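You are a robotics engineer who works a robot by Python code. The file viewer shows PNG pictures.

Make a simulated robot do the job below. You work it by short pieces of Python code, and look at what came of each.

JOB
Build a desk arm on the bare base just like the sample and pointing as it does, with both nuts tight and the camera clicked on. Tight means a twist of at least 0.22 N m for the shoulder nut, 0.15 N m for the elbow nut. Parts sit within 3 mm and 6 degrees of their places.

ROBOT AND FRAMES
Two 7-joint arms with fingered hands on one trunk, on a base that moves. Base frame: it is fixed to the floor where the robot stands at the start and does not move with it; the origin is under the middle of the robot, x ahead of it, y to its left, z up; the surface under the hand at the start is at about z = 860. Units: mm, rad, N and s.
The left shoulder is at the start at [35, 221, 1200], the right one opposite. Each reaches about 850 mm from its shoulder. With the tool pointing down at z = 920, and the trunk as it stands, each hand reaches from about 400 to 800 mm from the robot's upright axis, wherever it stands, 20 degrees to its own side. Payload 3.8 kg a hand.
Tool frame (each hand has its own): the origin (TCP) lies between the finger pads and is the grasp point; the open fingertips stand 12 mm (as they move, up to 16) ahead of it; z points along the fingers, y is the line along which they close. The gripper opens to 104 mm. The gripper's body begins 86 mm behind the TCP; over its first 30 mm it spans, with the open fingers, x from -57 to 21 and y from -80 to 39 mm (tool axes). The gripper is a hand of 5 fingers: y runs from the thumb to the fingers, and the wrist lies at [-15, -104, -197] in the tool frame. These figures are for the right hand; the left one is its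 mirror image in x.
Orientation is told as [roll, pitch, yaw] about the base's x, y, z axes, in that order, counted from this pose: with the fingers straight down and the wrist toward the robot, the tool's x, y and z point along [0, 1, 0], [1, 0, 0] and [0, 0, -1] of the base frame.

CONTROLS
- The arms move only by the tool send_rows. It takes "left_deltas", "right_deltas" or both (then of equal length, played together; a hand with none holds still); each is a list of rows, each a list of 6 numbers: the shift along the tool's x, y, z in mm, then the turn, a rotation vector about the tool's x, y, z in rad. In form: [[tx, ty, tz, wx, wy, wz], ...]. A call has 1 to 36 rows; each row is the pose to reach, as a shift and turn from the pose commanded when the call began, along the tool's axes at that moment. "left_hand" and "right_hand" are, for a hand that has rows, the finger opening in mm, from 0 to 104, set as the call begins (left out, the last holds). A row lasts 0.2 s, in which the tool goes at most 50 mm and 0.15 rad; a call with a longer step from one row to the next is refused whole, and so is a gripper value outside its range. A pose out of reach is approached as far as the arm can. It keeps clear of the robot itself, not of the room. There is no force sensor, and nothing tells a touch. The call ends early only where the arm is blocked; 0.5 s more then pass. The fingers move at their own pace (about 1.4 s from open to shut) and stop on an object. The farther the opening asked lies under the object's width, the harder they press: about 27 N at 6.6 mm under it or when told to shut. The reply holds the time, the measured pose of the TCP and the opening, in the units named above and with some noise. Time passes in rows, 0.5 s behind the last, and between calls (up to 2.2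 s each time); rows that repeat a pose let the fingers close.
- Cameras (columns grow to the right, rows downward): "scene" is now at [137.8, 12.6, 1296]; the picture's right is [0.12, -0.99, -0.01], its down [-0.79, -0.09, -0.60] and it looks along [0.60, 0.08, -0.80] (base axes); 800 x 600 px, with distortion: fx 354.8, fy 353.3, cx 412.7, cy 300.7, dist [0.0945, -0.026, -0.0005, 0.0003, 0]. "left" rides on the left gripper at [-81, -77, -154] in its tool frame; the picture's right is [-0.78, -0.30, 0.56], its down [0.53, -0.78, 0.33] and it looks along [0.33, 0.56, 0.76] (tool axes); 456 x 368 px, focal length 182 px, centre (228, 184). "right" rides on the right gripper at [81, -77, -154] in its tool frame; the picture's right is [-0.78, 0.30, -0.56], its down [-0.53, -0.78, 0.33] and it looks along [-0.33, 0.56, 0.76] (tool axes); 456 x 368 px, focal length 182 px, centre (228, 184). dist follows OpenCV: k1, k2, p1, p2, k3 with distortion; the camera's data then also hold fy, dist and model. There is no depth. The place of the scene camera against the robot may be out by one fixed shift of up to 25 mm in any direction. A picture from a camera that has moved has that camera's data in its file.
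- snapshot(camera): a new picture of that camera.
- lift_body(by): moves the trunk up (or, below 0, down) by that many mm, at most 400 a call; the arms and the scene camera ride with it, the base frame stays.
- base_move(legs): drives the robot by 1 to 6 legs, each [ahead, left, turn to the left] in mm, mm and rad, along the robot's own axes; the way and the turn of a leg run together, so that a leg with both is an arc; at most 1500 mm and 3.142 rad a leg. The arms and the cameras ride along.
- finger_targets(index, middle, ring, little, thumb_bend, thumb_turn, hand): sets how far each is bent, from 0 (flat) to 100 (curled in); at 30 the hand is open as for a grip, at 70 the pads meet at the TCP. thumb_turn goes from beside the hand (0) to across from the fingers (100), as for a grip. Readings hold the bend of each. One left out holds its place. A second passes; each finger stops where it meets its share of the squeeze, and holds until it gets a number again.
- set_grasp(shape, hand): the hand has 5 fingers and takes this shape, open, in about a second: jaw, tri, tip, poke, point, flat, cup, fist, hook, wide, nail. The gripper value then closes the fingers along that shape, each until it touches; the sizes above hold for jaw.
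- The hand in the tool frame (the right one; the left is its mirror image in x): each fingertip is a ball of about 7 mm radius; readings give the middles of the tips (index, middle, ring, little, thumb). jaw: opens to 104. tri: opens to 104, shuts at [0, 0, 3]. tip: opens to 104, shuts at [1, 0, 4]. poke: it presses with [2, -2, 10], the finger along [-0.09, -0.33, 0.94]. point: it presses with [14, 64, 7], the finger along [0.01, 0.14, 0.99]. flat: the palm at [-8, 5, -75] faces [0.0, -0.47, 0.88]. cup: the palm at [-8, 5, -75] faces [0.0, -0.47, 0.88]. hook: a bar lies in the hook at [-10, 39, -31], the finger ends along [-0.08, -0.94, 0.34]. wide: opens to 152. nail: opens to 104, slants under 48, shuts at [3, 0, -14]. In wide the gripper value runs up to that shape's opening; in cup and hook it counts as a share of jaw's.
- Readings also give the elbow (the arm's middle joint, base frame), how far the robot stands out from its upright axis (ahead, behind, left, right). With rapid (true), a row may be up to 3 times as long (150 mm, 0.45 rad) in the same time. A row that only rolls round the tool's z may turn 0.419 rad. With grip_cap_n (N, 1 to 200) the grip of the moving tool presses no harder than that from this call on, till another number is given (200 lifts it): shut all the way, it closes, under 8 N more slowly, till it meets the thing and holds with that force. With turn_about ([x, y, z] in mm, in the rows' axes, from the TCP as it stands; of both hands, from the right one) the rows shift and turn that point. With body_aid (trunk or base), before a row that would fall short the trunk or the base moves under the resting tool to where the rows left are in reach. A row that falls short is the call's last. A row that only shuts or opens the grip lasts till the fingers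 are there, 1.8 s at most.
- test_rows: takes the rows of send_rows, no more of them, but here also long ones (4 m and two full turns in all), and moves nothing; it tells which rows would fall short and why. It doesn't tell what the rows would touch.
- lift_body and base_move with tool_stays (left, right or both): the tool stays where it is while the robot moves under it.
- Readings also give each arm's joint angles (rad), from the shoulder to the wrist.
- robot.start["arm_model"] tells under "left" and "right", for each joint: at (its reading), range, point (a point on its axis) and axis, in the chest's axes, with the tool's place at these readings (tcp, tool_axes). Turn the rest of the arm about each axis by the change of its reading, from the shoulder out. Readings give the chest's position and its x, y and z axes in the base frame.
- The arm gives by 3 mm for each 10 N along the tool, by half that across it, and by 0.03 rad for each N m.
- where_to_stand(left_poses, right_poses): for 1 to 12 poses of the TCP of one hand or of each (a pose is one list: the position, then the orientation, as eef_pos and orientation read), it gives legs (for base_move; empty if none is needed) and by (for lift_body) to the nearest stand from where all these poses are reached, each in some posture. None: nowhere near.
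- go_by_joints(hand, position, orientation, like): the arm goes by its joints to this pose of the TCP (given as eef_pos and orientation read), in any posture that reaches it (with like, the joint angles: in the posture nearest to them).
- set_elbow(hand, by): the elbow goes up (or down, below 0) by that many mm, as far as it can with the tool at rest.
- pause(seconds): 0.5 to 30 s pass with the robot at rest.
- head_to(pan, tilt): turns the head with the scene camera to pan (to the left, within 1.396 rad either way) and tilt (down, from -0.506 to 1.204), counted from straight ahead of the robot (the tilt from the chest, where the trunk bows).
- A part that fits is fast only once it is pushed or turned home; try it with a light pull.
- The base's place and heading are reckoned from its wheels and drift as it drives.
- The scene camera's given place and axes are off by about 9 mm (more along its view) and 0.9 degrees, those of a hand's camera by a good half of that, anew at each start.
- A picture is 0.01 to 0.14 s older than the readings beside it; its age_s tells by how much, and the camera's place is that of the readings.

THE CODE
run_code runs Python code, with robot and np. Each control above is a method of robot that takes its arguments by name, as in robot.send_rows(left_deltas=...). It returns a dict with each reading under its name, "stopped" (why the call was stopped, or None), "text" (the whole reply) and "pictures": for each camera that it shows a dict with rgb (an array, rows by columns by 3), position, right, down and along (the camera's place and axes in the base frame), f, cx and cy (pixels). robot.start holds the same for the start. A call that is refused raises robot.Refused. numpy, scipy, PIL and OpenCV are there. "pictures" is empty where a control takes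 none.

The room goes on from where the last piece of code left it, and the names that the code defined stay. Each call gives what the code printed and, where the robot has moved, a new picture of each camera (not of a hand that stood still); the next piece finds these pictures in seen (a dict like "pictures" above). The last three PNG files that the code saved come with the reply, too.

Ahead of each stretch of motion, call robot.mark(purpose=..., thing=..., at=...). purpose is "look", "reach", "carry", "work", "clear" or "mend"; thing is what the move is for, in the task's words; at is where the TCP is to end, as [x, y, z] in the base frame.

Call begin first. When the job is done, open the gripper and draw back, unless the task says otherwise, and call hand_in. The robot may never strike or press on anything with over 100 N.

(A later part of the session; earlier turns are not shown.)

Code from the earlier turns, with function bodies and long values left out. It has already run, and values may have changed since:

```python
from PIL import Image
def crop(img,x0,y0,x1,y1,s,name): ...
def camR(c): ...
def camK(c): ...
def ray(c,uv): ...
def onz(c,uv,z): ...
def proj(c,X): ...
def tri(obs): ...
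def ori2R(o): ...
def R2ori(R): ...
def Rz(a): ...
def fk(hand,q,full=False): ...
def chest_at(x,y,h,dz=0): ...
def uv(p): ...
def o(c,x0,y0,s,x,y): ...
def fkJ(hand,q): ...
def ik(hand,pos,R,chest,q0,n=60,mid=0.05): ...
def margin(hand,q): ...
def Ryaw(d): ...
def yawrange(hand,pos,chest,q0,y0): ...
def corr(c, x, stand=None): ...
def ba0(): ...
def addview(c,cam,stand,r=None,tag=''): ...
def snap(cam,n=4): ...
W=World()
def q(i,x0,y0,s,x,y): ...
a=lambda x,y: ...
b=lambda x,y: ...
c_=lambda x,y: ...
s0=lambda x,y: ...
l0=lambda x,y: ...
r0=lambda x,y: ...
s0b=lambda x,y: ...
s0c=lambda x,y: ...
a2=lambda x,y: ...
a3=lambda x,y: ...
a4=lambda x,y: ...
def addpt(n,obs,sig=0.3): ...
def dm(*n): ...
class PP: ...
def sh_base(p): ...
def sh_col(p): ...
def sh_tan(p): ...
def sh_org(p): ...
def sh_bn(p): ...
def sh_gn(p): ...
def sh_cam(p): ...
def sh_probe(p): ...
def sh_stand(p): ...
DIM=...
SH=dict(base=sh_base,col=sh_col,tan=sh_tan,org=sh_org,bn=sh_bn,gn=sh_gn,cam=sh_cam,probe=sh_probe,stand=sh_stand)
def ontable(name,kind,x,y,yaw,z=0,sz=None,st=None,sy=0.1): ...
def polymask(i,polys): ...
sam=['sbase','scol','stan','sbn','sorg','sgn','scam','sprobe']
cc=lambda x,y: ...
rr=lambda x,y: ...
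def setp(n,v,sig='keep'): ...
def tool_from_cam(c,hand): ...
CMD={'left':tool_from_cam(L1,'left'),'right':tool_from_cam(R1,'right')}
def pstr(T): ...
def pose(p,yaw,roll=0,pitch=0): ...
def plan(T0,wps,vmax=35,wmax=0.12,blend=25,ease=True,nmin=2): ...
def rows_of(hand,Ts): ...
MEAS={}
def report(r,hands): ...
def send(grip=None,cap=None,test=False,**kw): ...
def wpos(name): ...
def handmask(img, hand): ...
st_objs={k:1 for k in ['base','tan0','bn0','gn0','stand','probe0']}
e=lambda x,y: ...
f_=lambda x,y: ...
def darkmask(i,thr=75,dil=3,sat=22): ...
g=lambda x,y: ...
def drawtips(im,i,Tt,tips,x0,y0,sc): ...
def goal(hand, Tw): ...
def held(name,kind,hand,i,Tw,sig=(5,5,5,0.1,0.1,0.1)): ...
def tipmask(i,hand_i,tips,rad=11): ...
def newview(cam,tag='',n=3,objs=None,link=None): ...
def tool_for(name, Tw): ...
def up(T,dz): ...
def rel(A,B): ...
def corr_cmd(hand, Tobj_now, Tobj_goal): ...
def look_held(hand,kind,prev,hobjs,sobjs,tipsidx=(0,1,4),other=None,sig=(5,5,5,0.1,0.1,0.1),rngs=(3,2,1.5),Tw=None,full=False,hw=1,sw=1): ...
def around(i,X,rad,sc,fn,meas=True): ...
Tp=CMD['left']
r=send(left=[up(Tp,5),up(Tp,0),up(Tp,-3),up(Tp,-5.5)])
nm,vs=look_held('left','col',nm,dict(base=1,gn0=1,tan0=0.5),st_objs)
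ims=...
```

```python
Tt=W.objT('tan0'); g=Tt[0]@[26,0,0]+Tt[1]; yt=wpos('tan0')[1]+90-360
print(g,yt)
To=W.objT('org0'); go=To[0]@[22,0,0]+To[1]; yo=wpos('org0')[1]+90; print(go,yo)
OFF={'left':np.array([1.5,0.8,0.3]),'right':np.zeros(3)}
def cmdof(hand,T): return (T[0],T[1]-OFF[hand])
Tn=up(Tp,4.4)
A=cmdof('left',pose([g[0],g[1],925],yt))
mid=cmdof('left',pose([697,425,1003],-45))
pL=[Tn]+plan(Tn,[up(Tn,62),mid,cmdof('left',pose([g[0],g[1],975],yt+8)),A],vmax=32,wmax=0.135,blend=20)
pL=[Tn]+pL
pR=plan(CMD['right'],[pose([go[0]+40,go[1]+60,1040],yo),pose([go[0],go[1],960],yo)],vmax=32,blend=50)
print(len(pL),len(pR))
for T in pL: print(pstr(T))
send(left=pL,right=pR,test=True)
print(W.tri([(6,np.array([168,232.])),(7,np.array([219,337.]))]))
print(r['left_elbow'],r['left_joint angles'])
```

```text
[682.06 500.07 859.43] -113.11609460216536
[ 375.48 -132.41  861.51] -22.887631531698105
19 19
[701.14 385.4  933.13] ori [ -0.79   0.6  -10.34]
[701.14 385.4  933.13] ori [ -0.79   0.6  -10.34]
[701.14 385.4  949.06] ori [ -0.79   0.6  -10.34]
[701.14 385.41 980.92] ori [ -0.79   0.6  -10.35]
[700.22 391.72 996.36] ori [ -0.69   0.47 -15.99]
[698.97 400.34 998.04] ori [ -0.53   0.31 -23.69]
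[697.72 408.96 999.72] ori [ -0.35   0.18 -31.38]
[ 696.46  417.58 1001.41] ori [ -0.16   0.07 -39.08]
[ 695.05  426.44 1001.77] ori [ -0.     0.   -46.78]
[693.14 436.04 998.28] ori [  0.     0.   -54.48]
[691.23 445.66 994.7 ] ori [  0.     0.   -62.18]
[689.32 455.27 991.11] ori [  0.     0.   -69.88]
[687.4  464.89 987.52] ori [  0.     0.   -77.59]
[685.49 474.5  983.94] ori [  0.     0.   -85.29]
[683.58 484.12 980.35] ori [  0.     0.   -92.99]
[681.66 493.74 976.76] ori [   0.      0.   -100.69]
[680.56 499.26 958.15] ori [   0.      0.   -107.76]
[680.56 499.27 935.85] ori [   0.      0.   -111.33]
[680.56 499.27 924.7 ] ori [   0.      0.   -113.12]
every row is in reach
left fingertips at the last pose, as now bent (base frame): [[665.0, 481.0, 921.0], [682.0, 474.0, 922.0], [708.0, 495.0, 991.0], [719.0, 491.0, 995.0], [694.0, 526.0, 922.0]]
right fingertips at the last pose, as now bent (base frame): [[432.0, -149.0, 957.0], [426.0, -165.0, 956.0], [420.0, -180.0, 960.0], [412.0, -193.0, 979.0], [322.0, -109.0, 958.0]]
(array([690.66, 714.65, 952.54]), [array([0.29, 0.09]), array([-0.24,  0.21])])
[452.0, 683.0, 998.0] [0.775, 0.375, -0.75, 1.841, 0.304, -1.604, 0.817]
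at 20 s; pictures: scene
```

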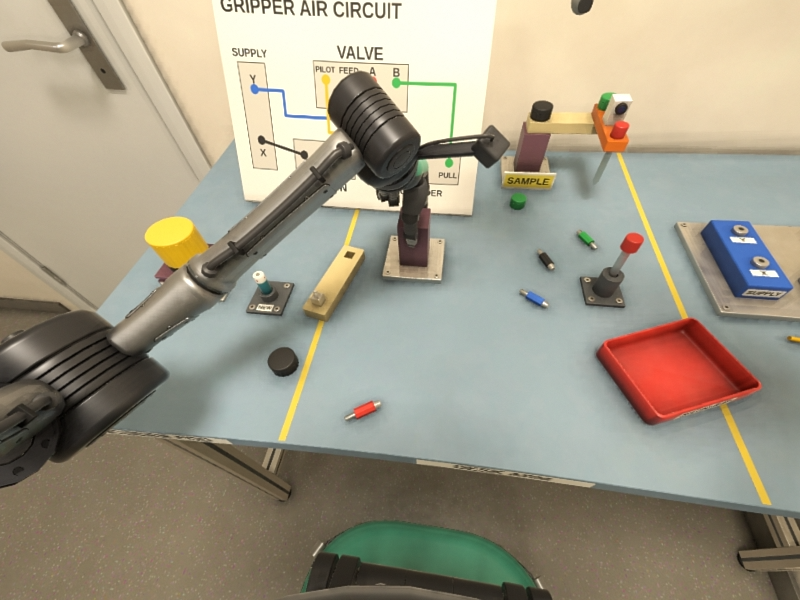

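```python
robot.mark(purpose='clear',thing='column',at=up(Tn,62)[1].round(1).tolist())
r=send(left=pL[:2],grip={'left':60})
robot.mark(purpose='reach',thing='upper arm (tan link)',at=[float(g[0]),float(g[1]),873.0])
r=send(left=pL[2:],right=plan(CMD['right'],[pose([go[0]+40,go[1]+60,1040],yo),pose([go[0],go[1],960],yo)],vmax=36,blend=50),grip={'right':56}); print(r['text'])
```

```text
t 21.2 left cam-pose [700.93 385.38 935.15] ori [ -1.03   0.46 -10.1 ] | meas-cmd [-0.22 -0.02  2.02] [-0.26 -0.09  0.24] | read [701.7, 387.0, 932.7] w 50.9 stopped None
t 25.6 left cam-pose [683.18 500.77 928.3 ] ori [   0.15   -0.21 -112.69] | meas-cmd [2.62 1.5  3.6 ] [-0.25 -0.06  0.42] | read [684.9, 501.4, 927.4] w 60.4 stopped None
t 25.6 right cam-pose [ 375.25 -131.92  960.28] ori [  0.1   -0.17 -22.84] | meas-cmd [-0.22  0.49  0.28] [ 0.03 -0.19  0.05] | read [375.2, -132.5, 960.6] w 56.0 stopped None
time_s: 25.6
left_eef_pos: [684.9, 501.4, 927.4]
left_orientation: [0.001, -0.004, -1.967]
left_gripper_width: 60.4
left_shape: tri
left_bend: [47.0, 47.0, 95.0, 96.0, 47.0, 100.0]
left_fingertips: [[-9.7, 36.7, 2.8], [7.7, 38.5, 4.9], [24.8, -7.9, -55.7], [37.3, -8.3, -62.2], [-0.6, -38.5, 2.7]]
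left_joint angles: [0.85, 0.606, -0.543, 1.468, 1.487, -1.714, -1.229]
left_elbow: [461.6, 749.1, 1036.4]
right_eef_pos: [375.2, -132.5, 960.6]
right_orientation: [0.002, -0.004, -0.399]
right_gripper_width: 56.0
right_shape: jaw
right_bend: [48.0, 48.0, 48.0, 48.0, 49.0, 100.0]
right_fingertips: [[5.4, 35.6, 4.7], [-11.0, 34.9, 4.2], [-27.1, 36.4, 0.6], [-41.5, 38.7, -12.2], [0.0, -34.8, 2.9]]
right_joint angles: [1.319, 2.227, -1.524, 2.227, -1.749, 0.642, -2.808]
right_elbow: [-33.1, -16.8, 1251.5]
left joints allow a turn about the tool's z of: [1.92, -2.443]
right joints allow a turn about the tool's z of: [1.92, 0.0]
trunk travel left (down, up): [-275.0, 181.0]
robot x, y, heading: [170.4, 424.4, -0.189]
stands out: [581.0, 364.0, 452.0, 572.0]
chest position: [164.2, 423.7, 1204.8]
chest axes: [[0.9779, -0.1904, -0.0868], [0.1912, 0.9816, 0.0001], [0.0852, -0.0167, 0.9962]]
head pan, tilt: [0.12, 0.838]
at 26 s; pictures: scene, right, left
```

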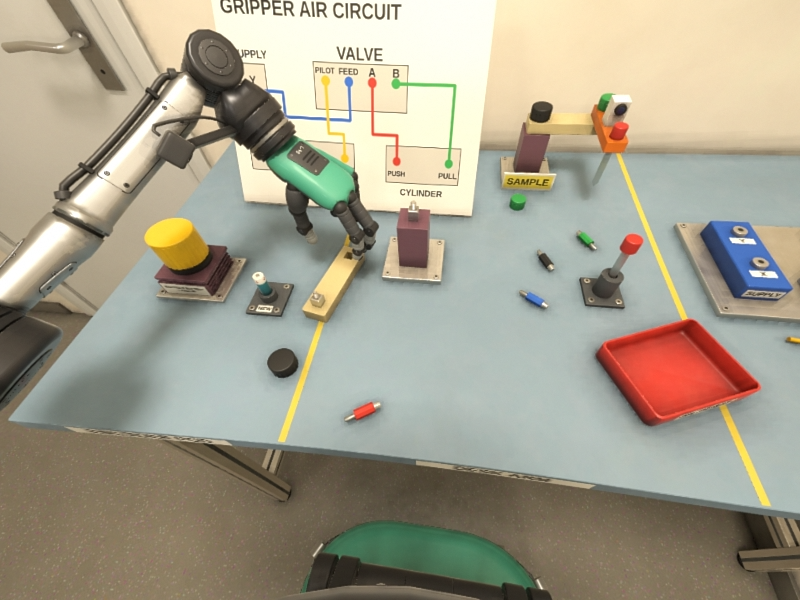

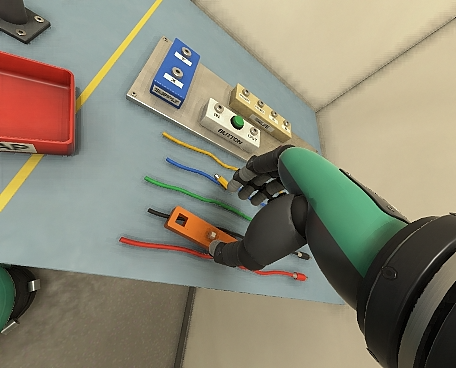

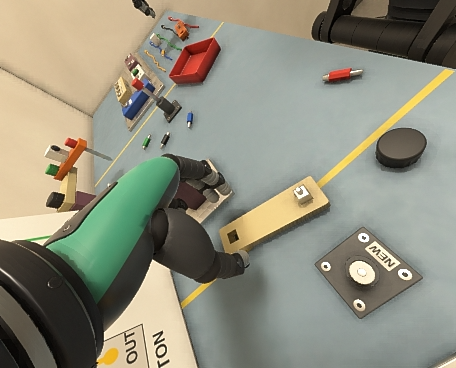

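```python
W.addobj('colP',SH['col'],DIM['col'],[0,0,10.6,0,0,0],[0.5,0.5,1,0.003,0.003,0.02],'base')
iL=newview('left','over tan',objs=dict(base=1,tan0=1,bn0=1,colP=0,stand=0.5,probe0=0.5)); iS=newview('scene','over tan',objs=dict(st_objs,colP=1,**{k:0.7 for k in sam if k!='sbase'}),link={'left':iL})
iR=newview('right','over org',objs=dict(org0=1,stand=1))
tips=[r['left_fingertips'][k] for k in(0,1,4)]
W.views[iL]['mask']|=tipmask(iL,iL,tips); W.views[iS]['mask']=tipmask(iS,iL,tips); W.views[iR]['mask']|=tipmask(iR,iR,r['right_fingertips'])
print(iL,iS,iR)
gs=['v%d.'%i for i in(iL,iS,iR)]
W.fit([iL,iS,iR],rngs=(4,3,2,1.5),verbose=False)
W.show('mscene','mleft','mright','table','base','colP','tan0','bn0','org0','cam0','st0',*gs,'d_')
W.draw(iL,(180,110,456,330),5,'a.png');W.draw(iR,(100,130,320,300),6,'b.png');around(iS,W.objT('colP')[1]+[0,0,50],50,10,'c.png')
```

```text
25 26 27
mscene .x=3.69(0.82) .y=9.71(0.98) .z=4.89(1.44) .a=-0.18(0.05) .b=-0.60(0.06) .c=-0.10(0.07)
mleft .x=0.04(0.83) .y=-4.90(0.66) .z=-0.15(1.10) .a=-0.09(0.07) .b=0.36(0.06) .c=0.53(0.07)
mright .x=-1.58(1.13) .y=3.48(0.95) .z=-0.92(1.33) .a=0.29(0.09) .b=0.16(0.10) .c=-0.60(0.09)
table .x=0.00(0.00) .y=0.00(0.00) .z=859.56(1.36) .a=0.00(0.00) .b=0.00(0.00) .c=0.00(0.00)
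base .x=701.42(0.47) .y=385.32(0.46) .z=0.00(0.00) .a=0.00(0.00) .b=0.00(0.00) .c=-10.26(0.10)
colP .x=-0.01(0.43) .y=0.03(0.20) .z=10.54(0.47) .a=0.01(0.15) .b=-0.06(0.15) .c=0.37(0.42)
tan0 .x=705.69(0.45) .y=489.24(0.45) .z=0.00(0.00) .a=0.00(0.00) .b=0.00(0.00) .c=156.91(0.09)
bn0 .x=526.54(0.51) .y=567.48(0.53) .z=0.00(0.00) .a=0.00(0.00) .b=0.00(0.00) .c=0.00(0.00)
org0 .x=384.23(1.05) .y=-112.98(0.95) .z=1.92(0.68) .a=-0.45(0.36) .b=-0.45(0.51) .c=-112.79(0.22)
cam0 .x=416.19(1.38) .y=-310.27(1.28) .z=1.94(0.92) .a=-0.44(0.68) .b=-0.46(0.63) .c=-114.42(1.04)
st0 .x=-0.19(0.78) .y=7.03(0.99) .z=0.12(0.27) .a=0.00(0.02) .b=-0.00(0.02) .c=-0.37(0.06)
v25. x=0.91(0.51) y=0.54(0.55) z=1.11(0.44) a=-0.01(0.08) b=-0.05(0.08) c=0.11(0.06)
v26. x=0.02(0.30) y=-0.03(0.26) z=-0.02(0.18) a=0.00(0.03) b=0.00(0.03) c=-0.00(0.02)
v27. x=0.17(0.49) y=-0.09(0.53) z=-0.37(0.51) a=0.03(0.09) b=0.00(0.09) c=0.03(0.07)
d_ bL=91.51(0.12) bH=9.23(0.10) pW=23.81(0.06) pH=42.45(0.14) cW=43.49(0.08) cH=79.43(0.16) tW=13.61(0.25) tH=16.91(0.31) sR=3.43(0.23) sH=28.38(0.74) aW=36.42(0.06) aH=18.06(0.08) aL=99.91(0.18) aE=18.00(0.08) hW=14.04(0.10) t2W=14.11(0.24) t2H=14.66(0.37) s2H=22.69(1.02) bnR=16.53(0.04) bnH=19.02(0.13) gnR=13.11(0.06) gnH=16.53(0.13) oW=30.09(0.18) oH=15.44(0.23) oL=87.70(0.34) oE=14.93(0.24) oE2=15.03(0.28) ohW=13.87(0.26) orR=4.97(0.16) opX=46.56(0.79) opW=7.29(0.90) opH=9.06(1.02) kW=23.54(0.27) kD=21.59(0.25) kH=35.03(0.39) prR=9.58(0.04) prH=16.94(0.14) pnR=4.87(0.07) pnL=80.00(0.00) stL=51.21(0.10) stH=6.29(0.28) stR=13.68(0.04) stT=42.06(0.28)
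c.png (363, 183, 463, 283) 10
at 26 s; pictures: a.png, b.png, c.png
```

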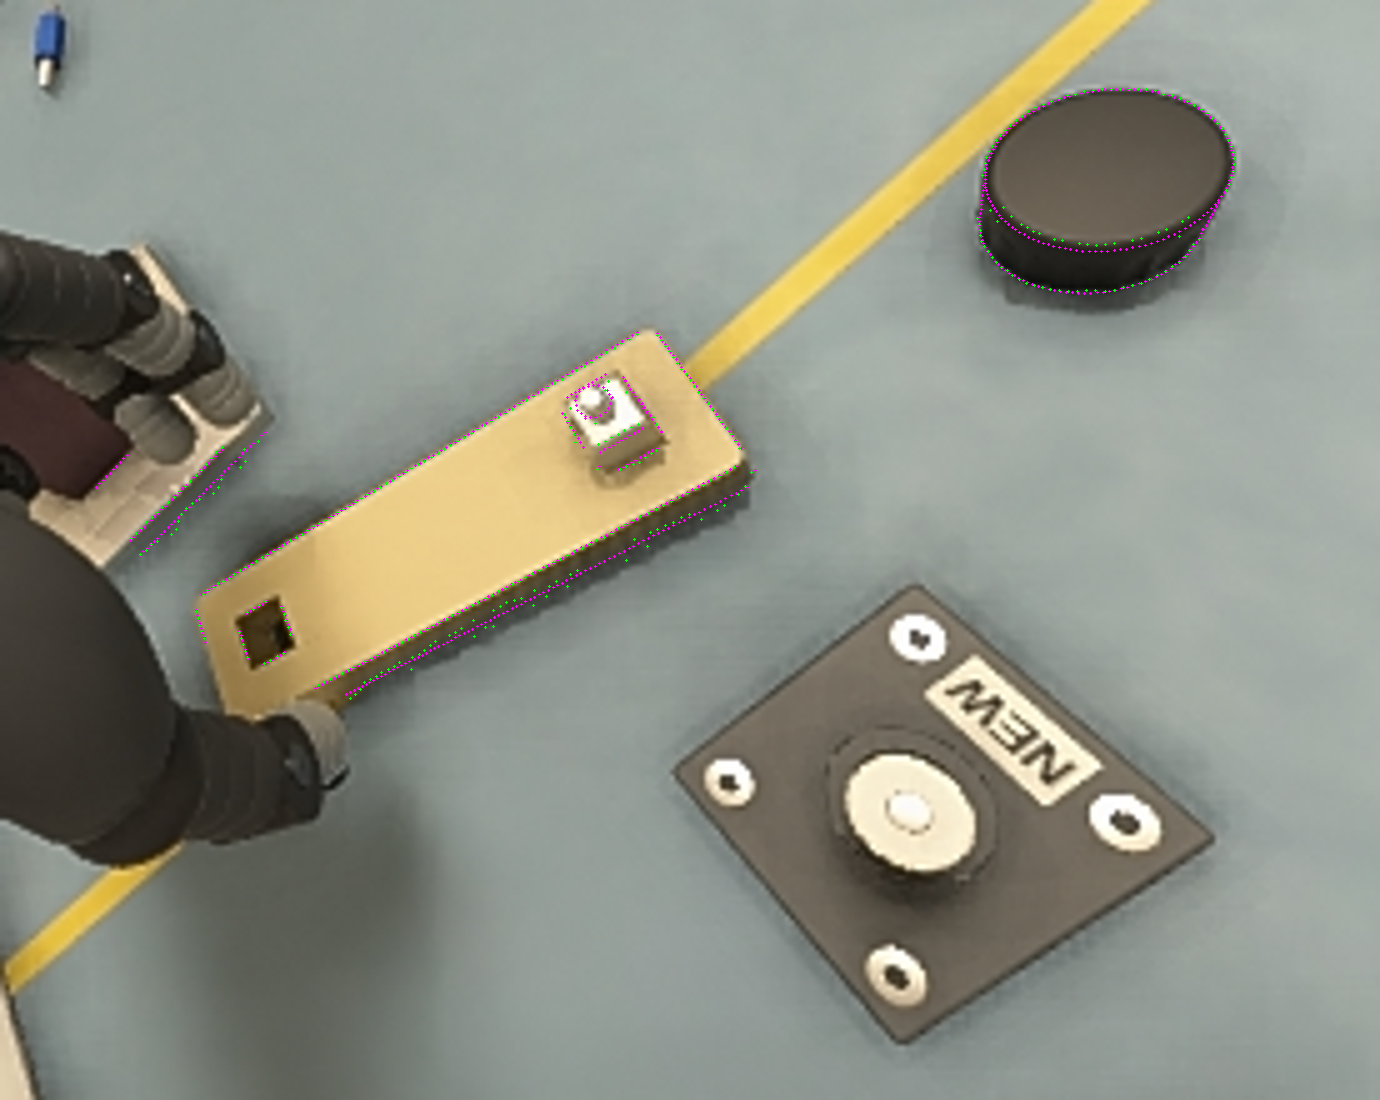

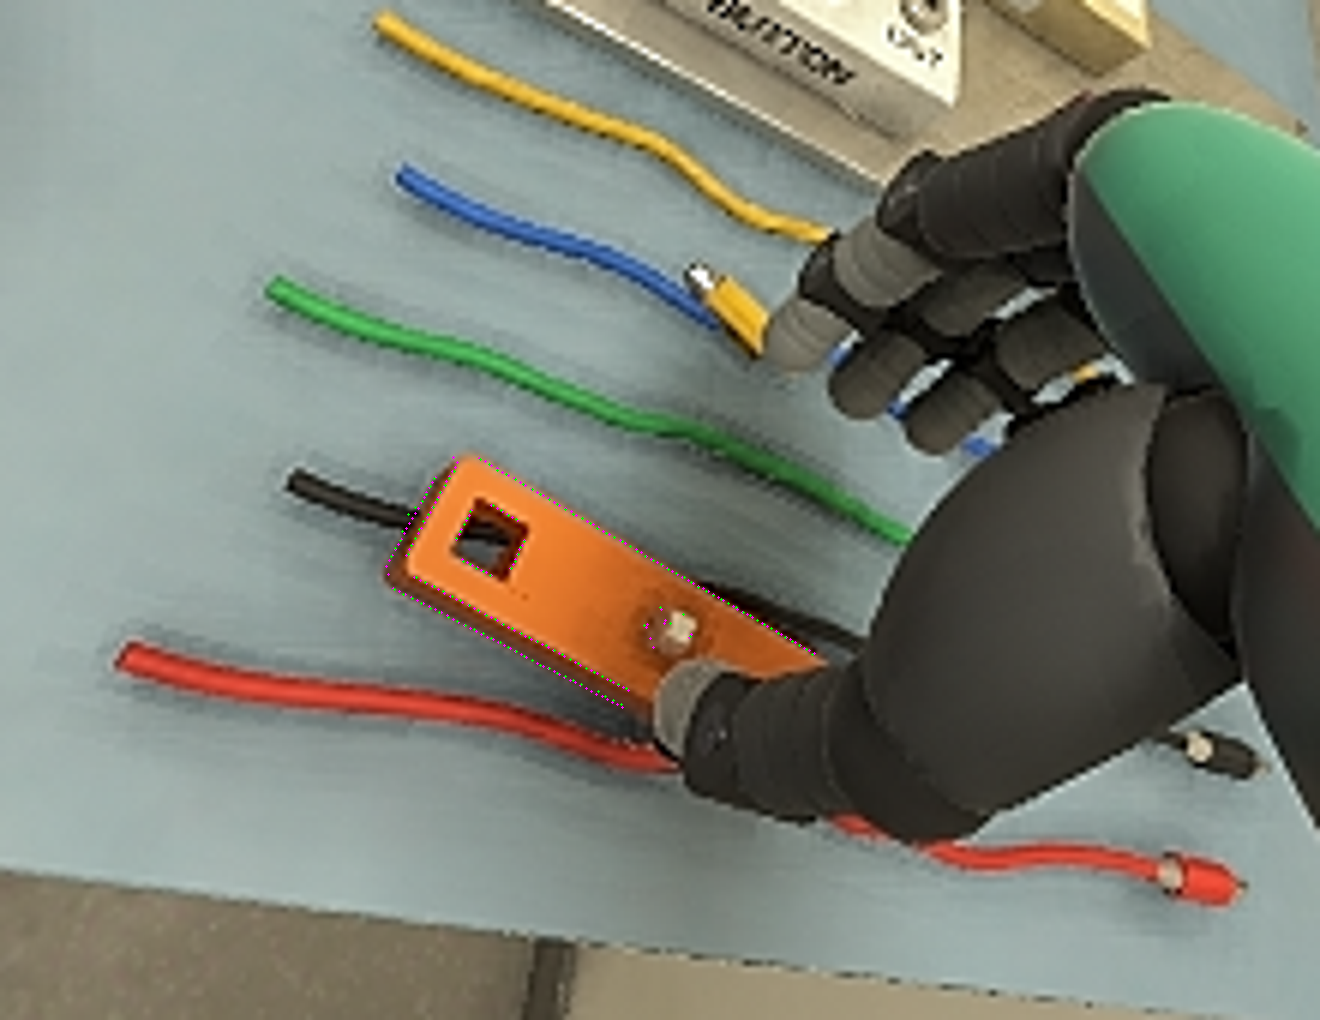

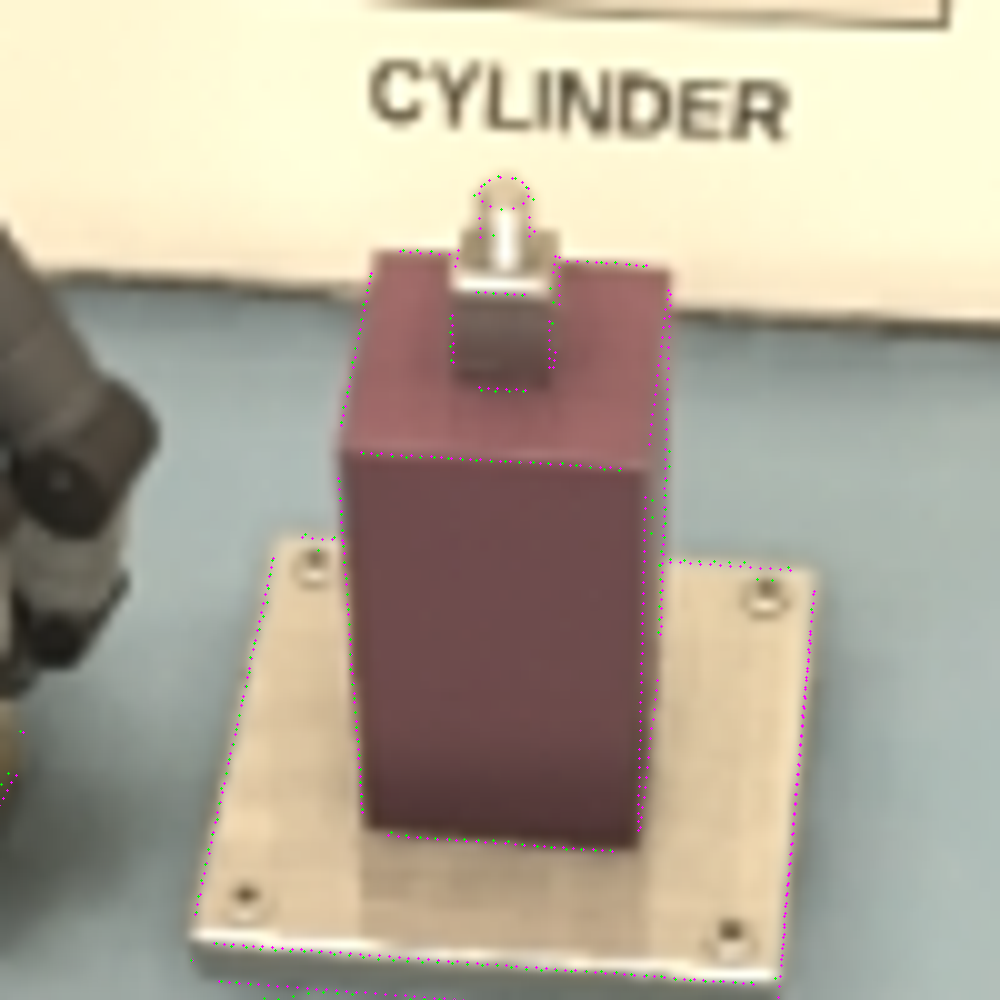

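```python
h=lambda x,y:q(25,180,110,5,x,y)
for n,ob in dict(nNL=[h(1125,822)],nNR=[h(918,638)],nFR=[h(729,782)]).items():
    for i,u in ob: W.pts.append((i,'P'+n,u,0.3))
addpt('nFL',[h(896,976),q(4,260,90,6,369,807),q(7,190,90,5,627,1038)])
W.solve(it=3); W.show('mleft','table','tan0','v25.')
MEAS['left']=W.toolT(25); print(pstr(MEAS['left']))
Tt=W.objT('tan0'); g=Tt[0]@[26,0,0]+Tt[1]; yt=wpos('tan0')[1]+90-360
Tg=goal('left',pose([g[0],g[1],g[2]+13.8],yt))
path=plan(CMD['left'],[Tg],vmax=22)
r=send(left=path,grip={'left':54}); print(r['left_fingertips'])
```

```text
mleft .x=0.03(0.83) .y=-4.90(0.66) .z=-0.13(1.10) .a=-0.09(0.07) .b=0.36(0.06) .c=0.53(0.07)
table .x=0.00(0.00) .y=0.00(0.00) .z=859.57(1.36) .a=0.00(0.00) .b=0.00(0.00) .c=0.00(0.00)
tan0 .x=705.71(0.45) .y=489.24(0.44) .z=0.00(0.00) .a=0.00(0.00) .b=0.00(0.00) .c=156.91(0.09)
v25. x=0.92(0.51) y=0.55(0.55) z=1.12(0.43) a=-0.01(0.08) b=-0.05(0.07) c=0.10(0.06)
[683.33 500.74 926.87] ori [   0.25   -0.2  -112.75]
t 27.5 left cam-pose [681.33 499.3  874.38] ori [  -0.17    0.28 -113.24] | meas-cmd [2.32 1.34 3.19] [ 0.05 -0.11  0.22] | read [682.9, 498.5, 871.4] w 54.0 stopped None
[[-8.5, 33.9, 4.3], [9.0, 33.9, 4.1], [24.8, -7.9, -55.7], [35.8, -7.9, -62.1], [-0.4, -35.1, 2.2]]
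at 28 s; pictures: scene, left
```

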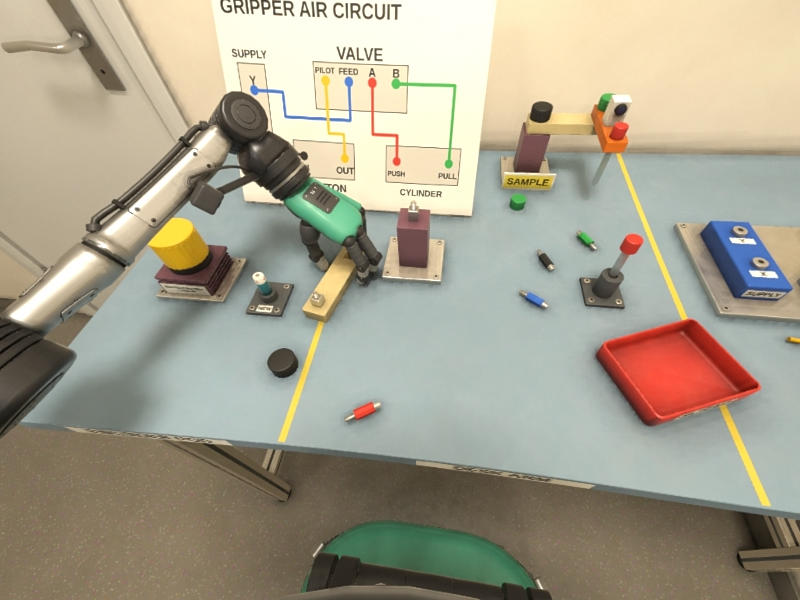

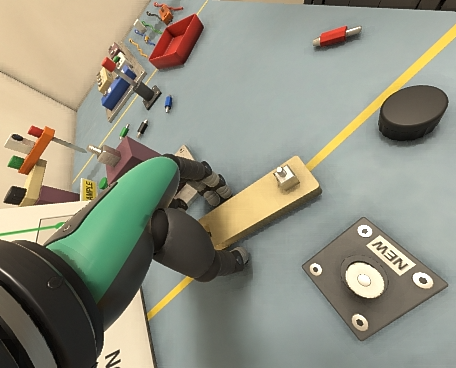

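```python
iL=newview('left','at tan',objs=dict(tan0=1,bn0=1,colP=0.6,stand=0.5,probe0=0.5)); W.views[iL]['mask']|=tipmask(iL,iL,[r['left_fingertips'][k] for k in(0,1,4)])
W.fit([iL],rngs=(3,2,1.5),verbose=False); print(pstr(W.toolT(iL)),rel(mul(W.toolT(iL),(W.RDT,np.zeros(3))),W.objT('tan0')))
r=send(left=[CMD['left']]*4,grip={'left':20}); print(r['left_fingertips'])
st_objs=dict(base=1,bn0=1,gn0=1,stand=1,probe0=1,colP=1)
nm,vs=look_held('left','tan',None,dict(bn0=1,colP=0.6,stand=0.5,probe0=0.5),st_objs,Tw=W.objT('tan0'))
print(rel(W.objT('tan0'),W.objT(nm,vs[0])))
W.draw(vs[0],(180,130,350,290),7,'a.png');W.draw(vs[1],(290,220,400,330),9,'b.png')
```

```text
[681.84 499.43 873.09] ori [  -0.01    0.32 -113.25] d [  0.11  25.78 -13.34] rot [  0.26  -0.24 -89.86]
t 29.4 left cam-pose [681.11 499.2  874.35] ori [  -0.21    0.26 -113.23] | meas-cmd [2.09 1.24 3.16] [ 0.05 -0.06  0.22] | read [682.7, 498.5, 871.4] w 25.8 stopped None
[[-8.7, 20.7, 4.5], [8.8, 22.1, 3.9], [25.1, -5.4, -63.3], [36.5, -6.7, -68.9], [0.0, -23.0, 2.4]]
29:bn0 127/0.13 29:colP 95/0.22 29:stand 63/0.24 29:probe0 66/0.19 29:tanH_6 196/0.07 30:base 114/0.18 30:bn0 70/0.12 30:gn0 40/0.11 30:stand 122/0.11 30:probe0 79/0.09 30:colP 114/0.10 30:tanH_6 156/0.08
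tanH_6. x=0.17(0.24) y=26.05(0.11) z=-13.31(0.38) a=0.13(0.23) b=0.12(0.36) c=-90.32(0.13)
v29. x=0.72(0.25) y=0.86(0.25) z=1.00(0.15) a=-0.05(0.07) b=-0.06(0.05) c=0.10(0.05)
v30. x=0.05(0.30) y=0.04(0.28) z=-0.04(0.16) a=0.01(0.03) b=-0.00(0.03) c=0.00(0.02)
d [-0.18  0.17 -0.08] rot [-0.42  0.03 -0.47]
at 29 s; pictures: scene, left, a.png, b.png
```

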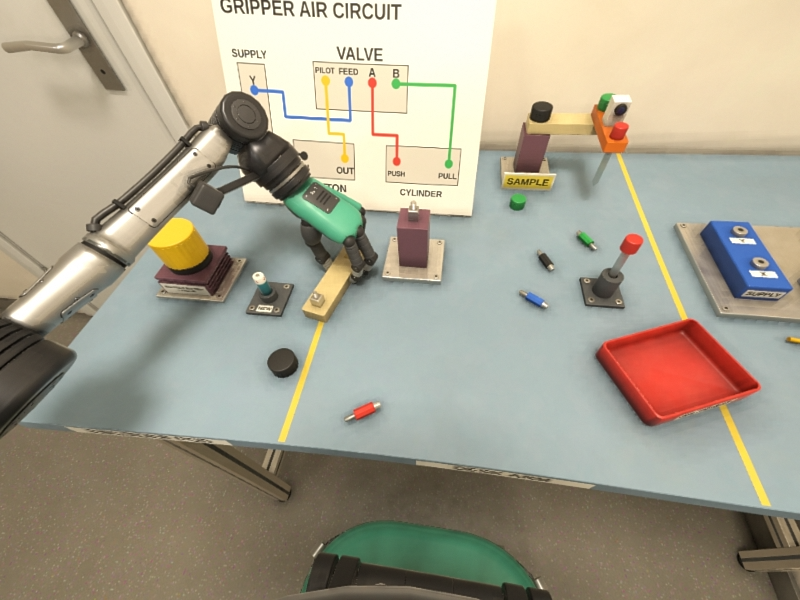

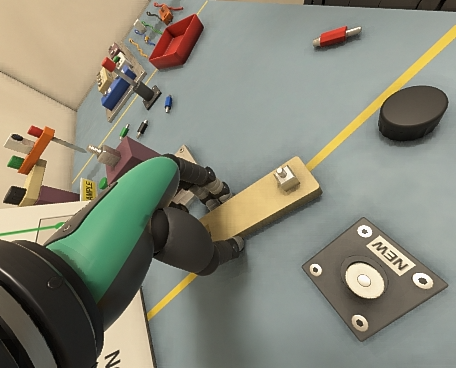

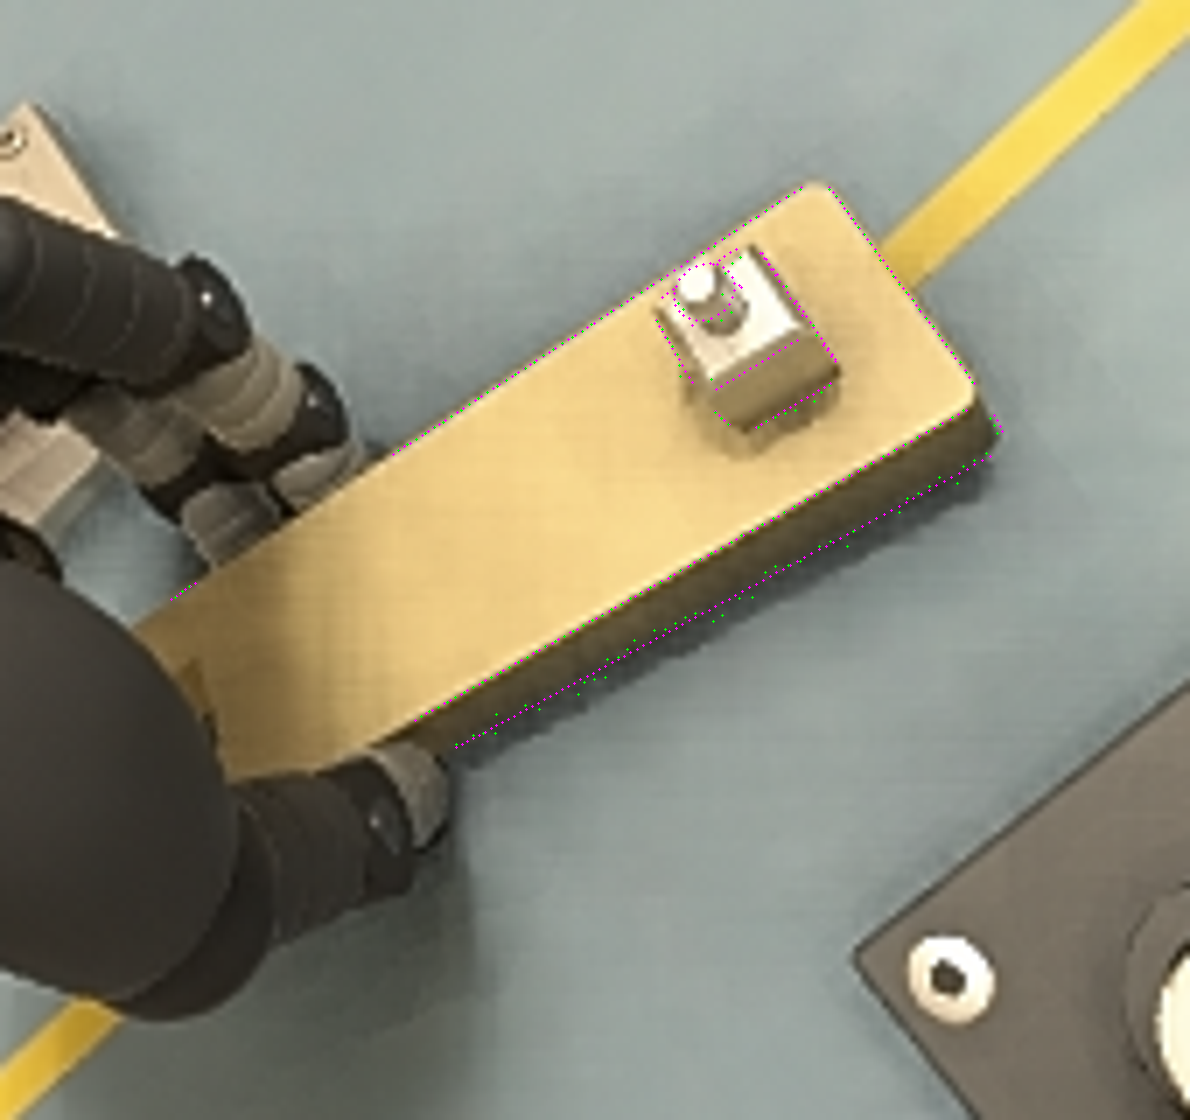

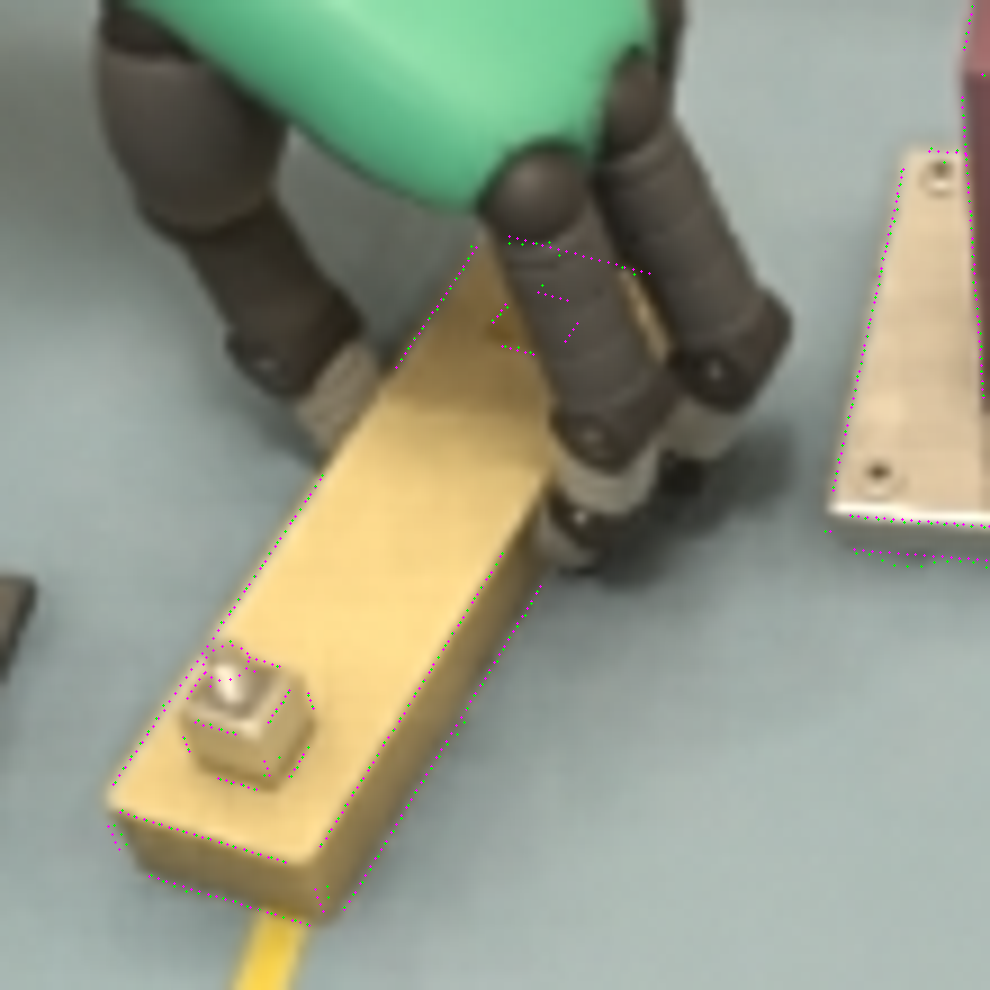

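```python
W.par('d_s2R',2.5,0.4)
def sh_tan(p):
    d=PP(p); return [box(d.aL/2,0,d.aL+2*d.aE,d.aW,0,d.aH),rect(0,0,d.hW,d.hW,d.aH),box(d.aL,0,d.t2W,d.t2W,d.aH,d.aH+d.t2H,w=0.6),cyl(d.aL,0,d.s2R,d.aH+d.t2H,d.aH+d.s2H,w=0.4,nobottom=1)]
SH['tan']=sh_tan; DIM['tan']=dm('aL','aE','aW','aH','hW','t2W','t2H','s2H','s2R')
for n,o_ in W.obj.items():
    if 'tan' in n: o_['shape']=sh_tan;o_['dims']=DIM['tan']
MEAS['left']=W.toolT(vs[0])
Tseat=mul(W.objT('colP'),(Rz(-np.pi/2),np.array([0,0,W.p['d_cH']+0.3])))
Tg=goal('left',tool_for(nm,up(Tseat,W.p['d_sH']+5))); print(pstr(Tg))
robot.mark(purpose='carry',thing='upper arm (tan link)',at=up(Tg,-33)[1].round(1).tolist())
C0=CMD['left']; y0=np.degrees(R2ori(C0[0])[2])
path=plan(C0,[up(C0,25),pose([C0[1][0],C0[1][1]-8,985],y0+22),pose([688,420,1006],-45),up(Tg,6),Tg],vmax=28,wmax=0.125,blend=20)
for T in path: print(pstr(T))
r=send(left=path); print(r['left_fingertips'])
```

```text
[693.9  358.36 994.9 ] ori [-0.28 -0.29 -9.7 ]
[679.02 497.95 885.15] ori [  -0.25    0.19 -113.42]
[679.02 496.45 913.  ] ori [  -0.2     0.16 -109.29]
[679.02 493.94 940.79] ori [  -0.12    0.11 -102.41]
[679.02 491.44 968.58] ori [ -0.04   0.04 -95.53]
[679.61 485.34 986.29] ori [ -0.     0.   -88.41]
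[680.99 474.62 989.61] ori [  0.     0.   -81.27]
[682.37 463.87 992.83] ori [  0.     0.   -74.13]
[683.75 453.12 996.06] ori [  0.   0. -67.]
[685.13 442.37 999.28] ori [  0.     0.   -59.86]
[ 686.51  431.63 1002.51] ori [  0.     0.   -52.72]
[ 687.87  420.76 1005.44] ori [ -0.    -0.01 -45.58]
[ 689.1   408.56 1005.05] ori [ -0.04  -0.07 -38.45]
[ 690.29  396.09 1004.02] ori [ -0.09  -0.13 -31.31]
[ 691.48  383.63 1002.99] ori [ -0.15  -0.19 -24.17]
[ 692.67  371.17 1001.96] ori [ -0.21  -0.25 -17.04]
[ 693.51  362.45 1000.87] ori [ -0.26  -0.28 -12.04]
[693.9  358.36 994.9 ] ori [-0.28 -0.29 -9.7 ]
t 33.3 left cam-pose [697.41 359.77 996.98] ori [-0.1  -0.24 -9.82] | meas-cmd [3.51 1.41 2.09] [ 0.19  0.02 -0.12] | read [697.8, 360.1, 996.5] w 25.5 stopped None
[[-8.7, 20.7, 4.5], [8.0, 21.6, 4.5], [24.9, -5.5, -65.1], [36.6, -4.9, -71.3], [0.0, -23.0, 2.4]]
at 33 s; pictures: scene, left
```

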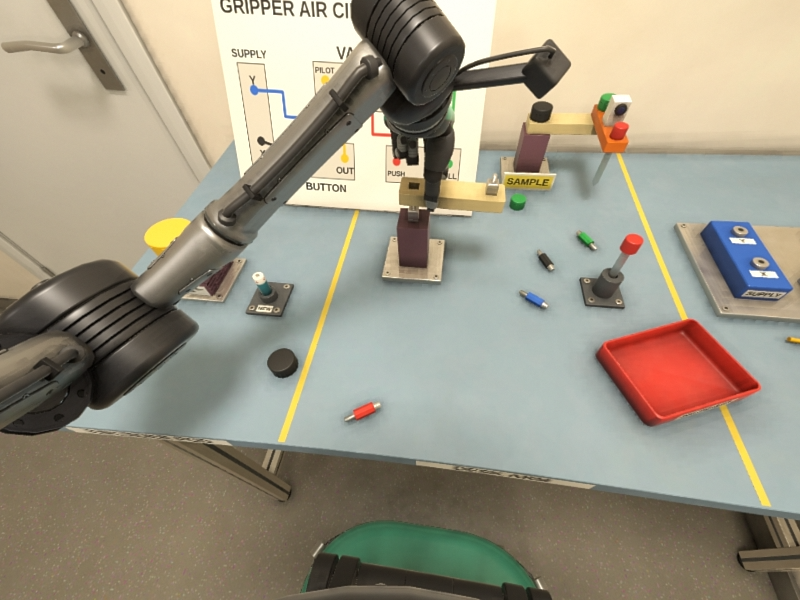

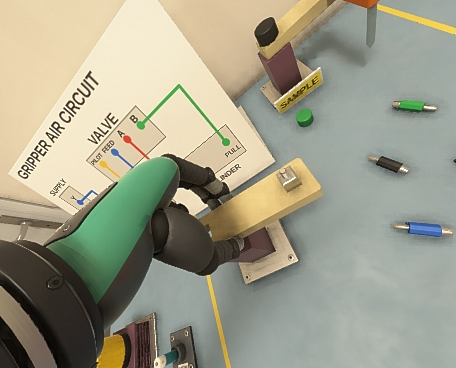

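```python
hob=dict(base=1,gn0=1,colP=1,scol=0.5,sbn=0.5,stan=0)
nm,vs=look_held('left','tan',nm,hob,st_objs)
print(rel(Tseat,W.objT(nm,vs[0])))
W.draw(vs[0],(180,130,350,300),7,'a.png');W.draw(vs[1],(385,160,515,285),10,'b.png')
```

```text
31:gn0 39/0.09 31:colP 55/0.10 31:scol 104/0.16 31:sbn 64/0.16 31:tanH_7 233/0.09 32:base 108/0.14 32:bn0 69/0.13 32:gn0 40/0.11 32:stand 73/0.77 32:probe0 88/0.10 32:colP 104/0.17 32:tanH_7 215/0.16
tanH_7. x=0.05(0.27) y=26.06(0.10) z=-12.30(0.43) a=2.38(0.21) b=-0.10(0.25) c=-90.25(0.17)
v31. x=-0.10(0.30) y=-0.71(0.30) z=-0.62(0.27) a=-0.11(0.05) b=0.06(0.06) c=0.03(0.05)
v32. x=-0.07(0.30) y=0.02(0.28) z=0.05(0.18) a=-0.00(0.03) b=0.01(0.03) c=-0.02(0.02)
d [ 0.32  0.68 35.24] rot [ 0.14  2.28 -0.23]
at 33 s; pictures: a.png, b.png
```

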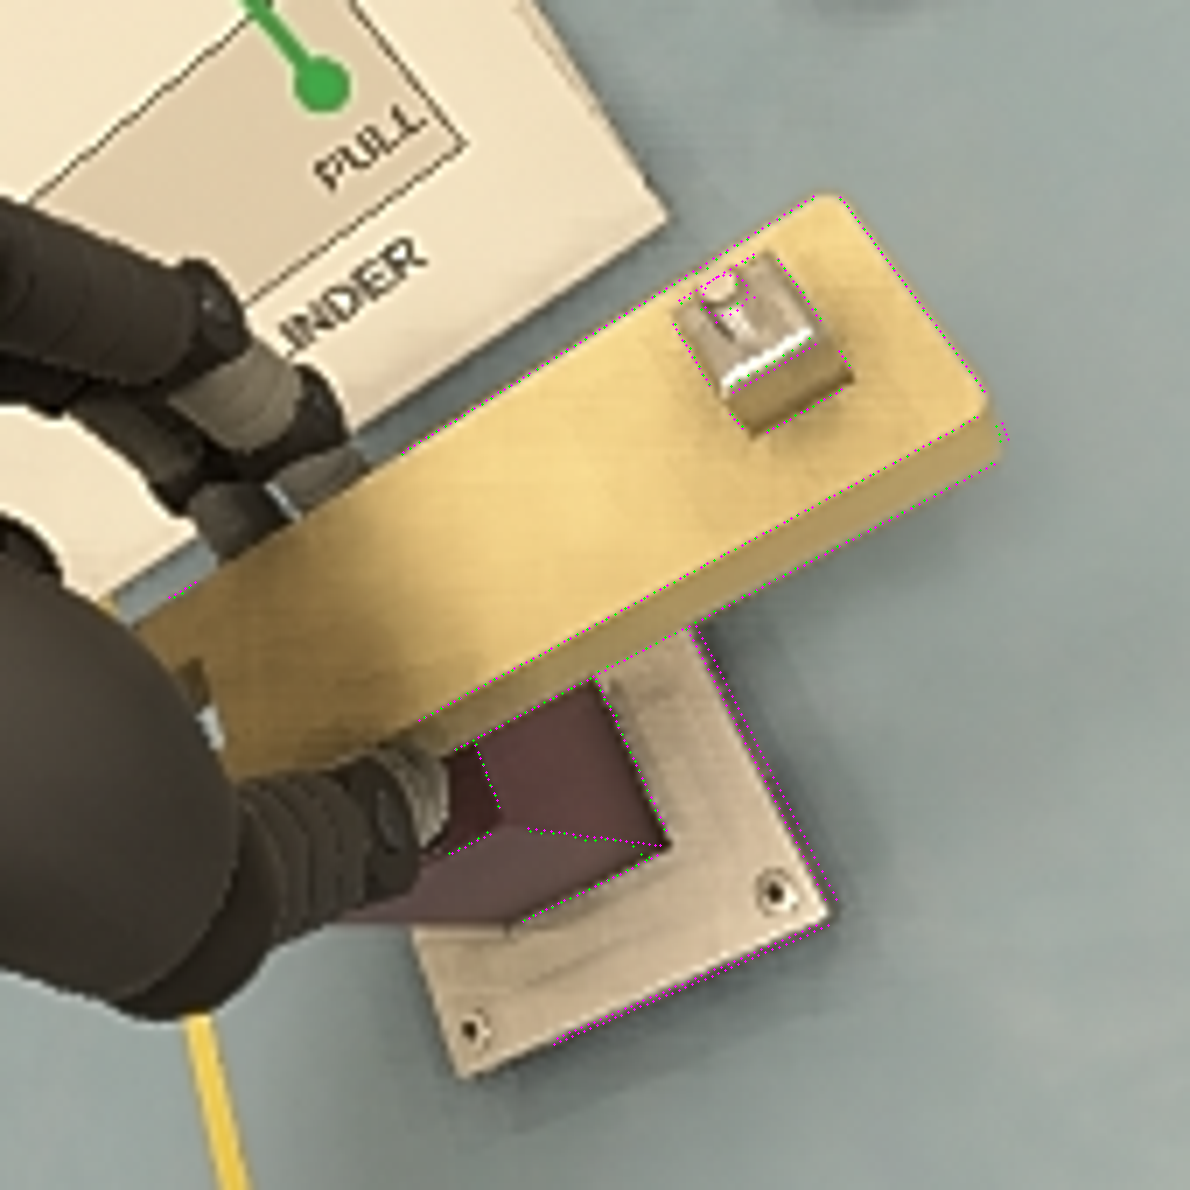

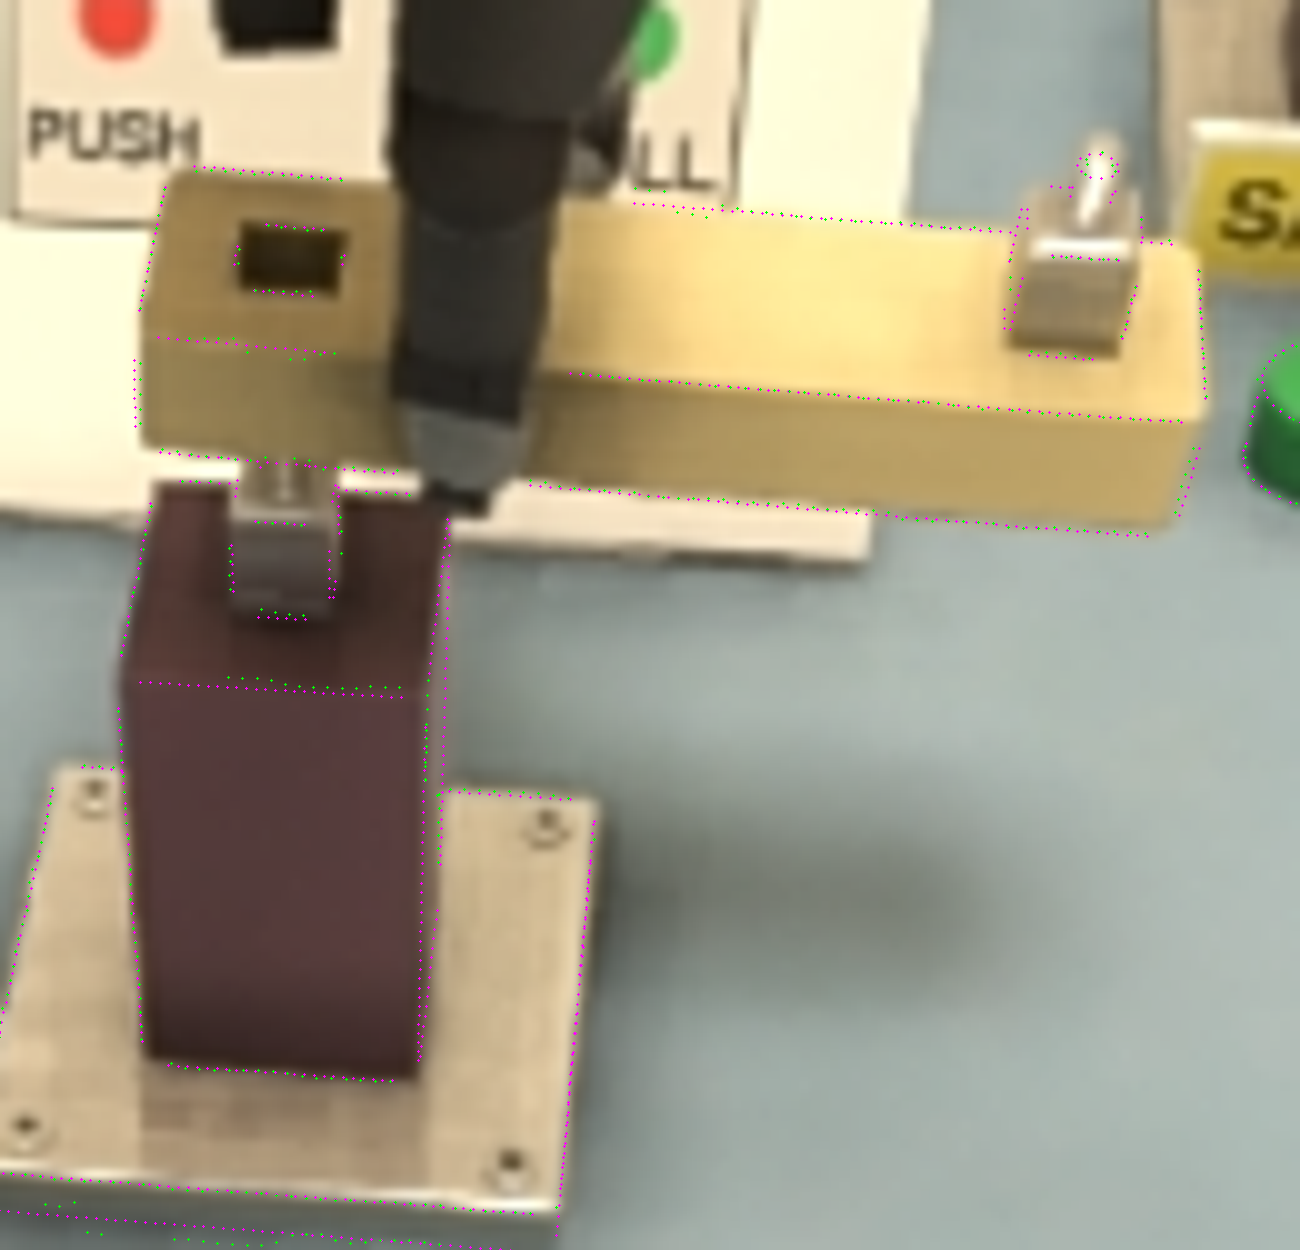

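```python
MEAS['left']=W.toolT(vs[0])
Ta=corr_cmd('left',W.objT(nm,vs[0]),up(Tseat,19.5))
path=plan(CMD['left'],[up(Ta,11),Ta],vmax=9,blend=0,ease=False,nmin=3)
r=send(left=path)
nm,vs=look_held('left','tan',nm,hob,st_objs)
print(rel(Tseat,W.objT(nm,vs[0])))
W.draw(vs[0],(180,130,350,300),7,'a.png');W.draw(vs[1],(385,160,515,285),10,'b.png');W.draw(vs[1],(560,220,660,320),8,'c.png')
```

```text
t 34.3 left cam-pose [697.1  361.8  982.04] ori [-2.38 -0.5  -9.67] | meas-cmd [3.56 2.54 1.86] [ 0.12 -0.38 -0.21] | read [696.7, 360.8, 981.9] w 25.5 stopped None
33:gn0 40/0.10 33:colP 38/0.14 33:scol 112/0.15 33:sbn 65/0.26 33:tanH_8 234/0.08 34:base 106/0.15 34:bn0 69/0.14 34:gn0 40/0.12 34:stand 69/0.77 34:probe0 86/0.09 34:colP 86/0.13 34:tanH_8 209/0.12
tanH_8. x=0.24(0.28) y=25.99(0.10) z=-12.83(0.45) a=2.25(0.23) b=-0.12(0.25) c=-90.31(0.17)
v33. x=0.54(0.31) y=-0.84(0.29) z=-0.54(0.29) a=-0.10(0.05) b=0.12(0.07) c=-0.06(0.05)
v34. x=-0.05(0.30) y=0.05(0.28) z=0.13(0.18) a=-0.01(0.03) b=0.02(0.03) c=-0.01(0.02)
d [-0.26  0.1  18.24] rot [ 0.43 -0.22 -0.11]
at 34 s; pictures: scene, left, a.png, b.png, c.png
```

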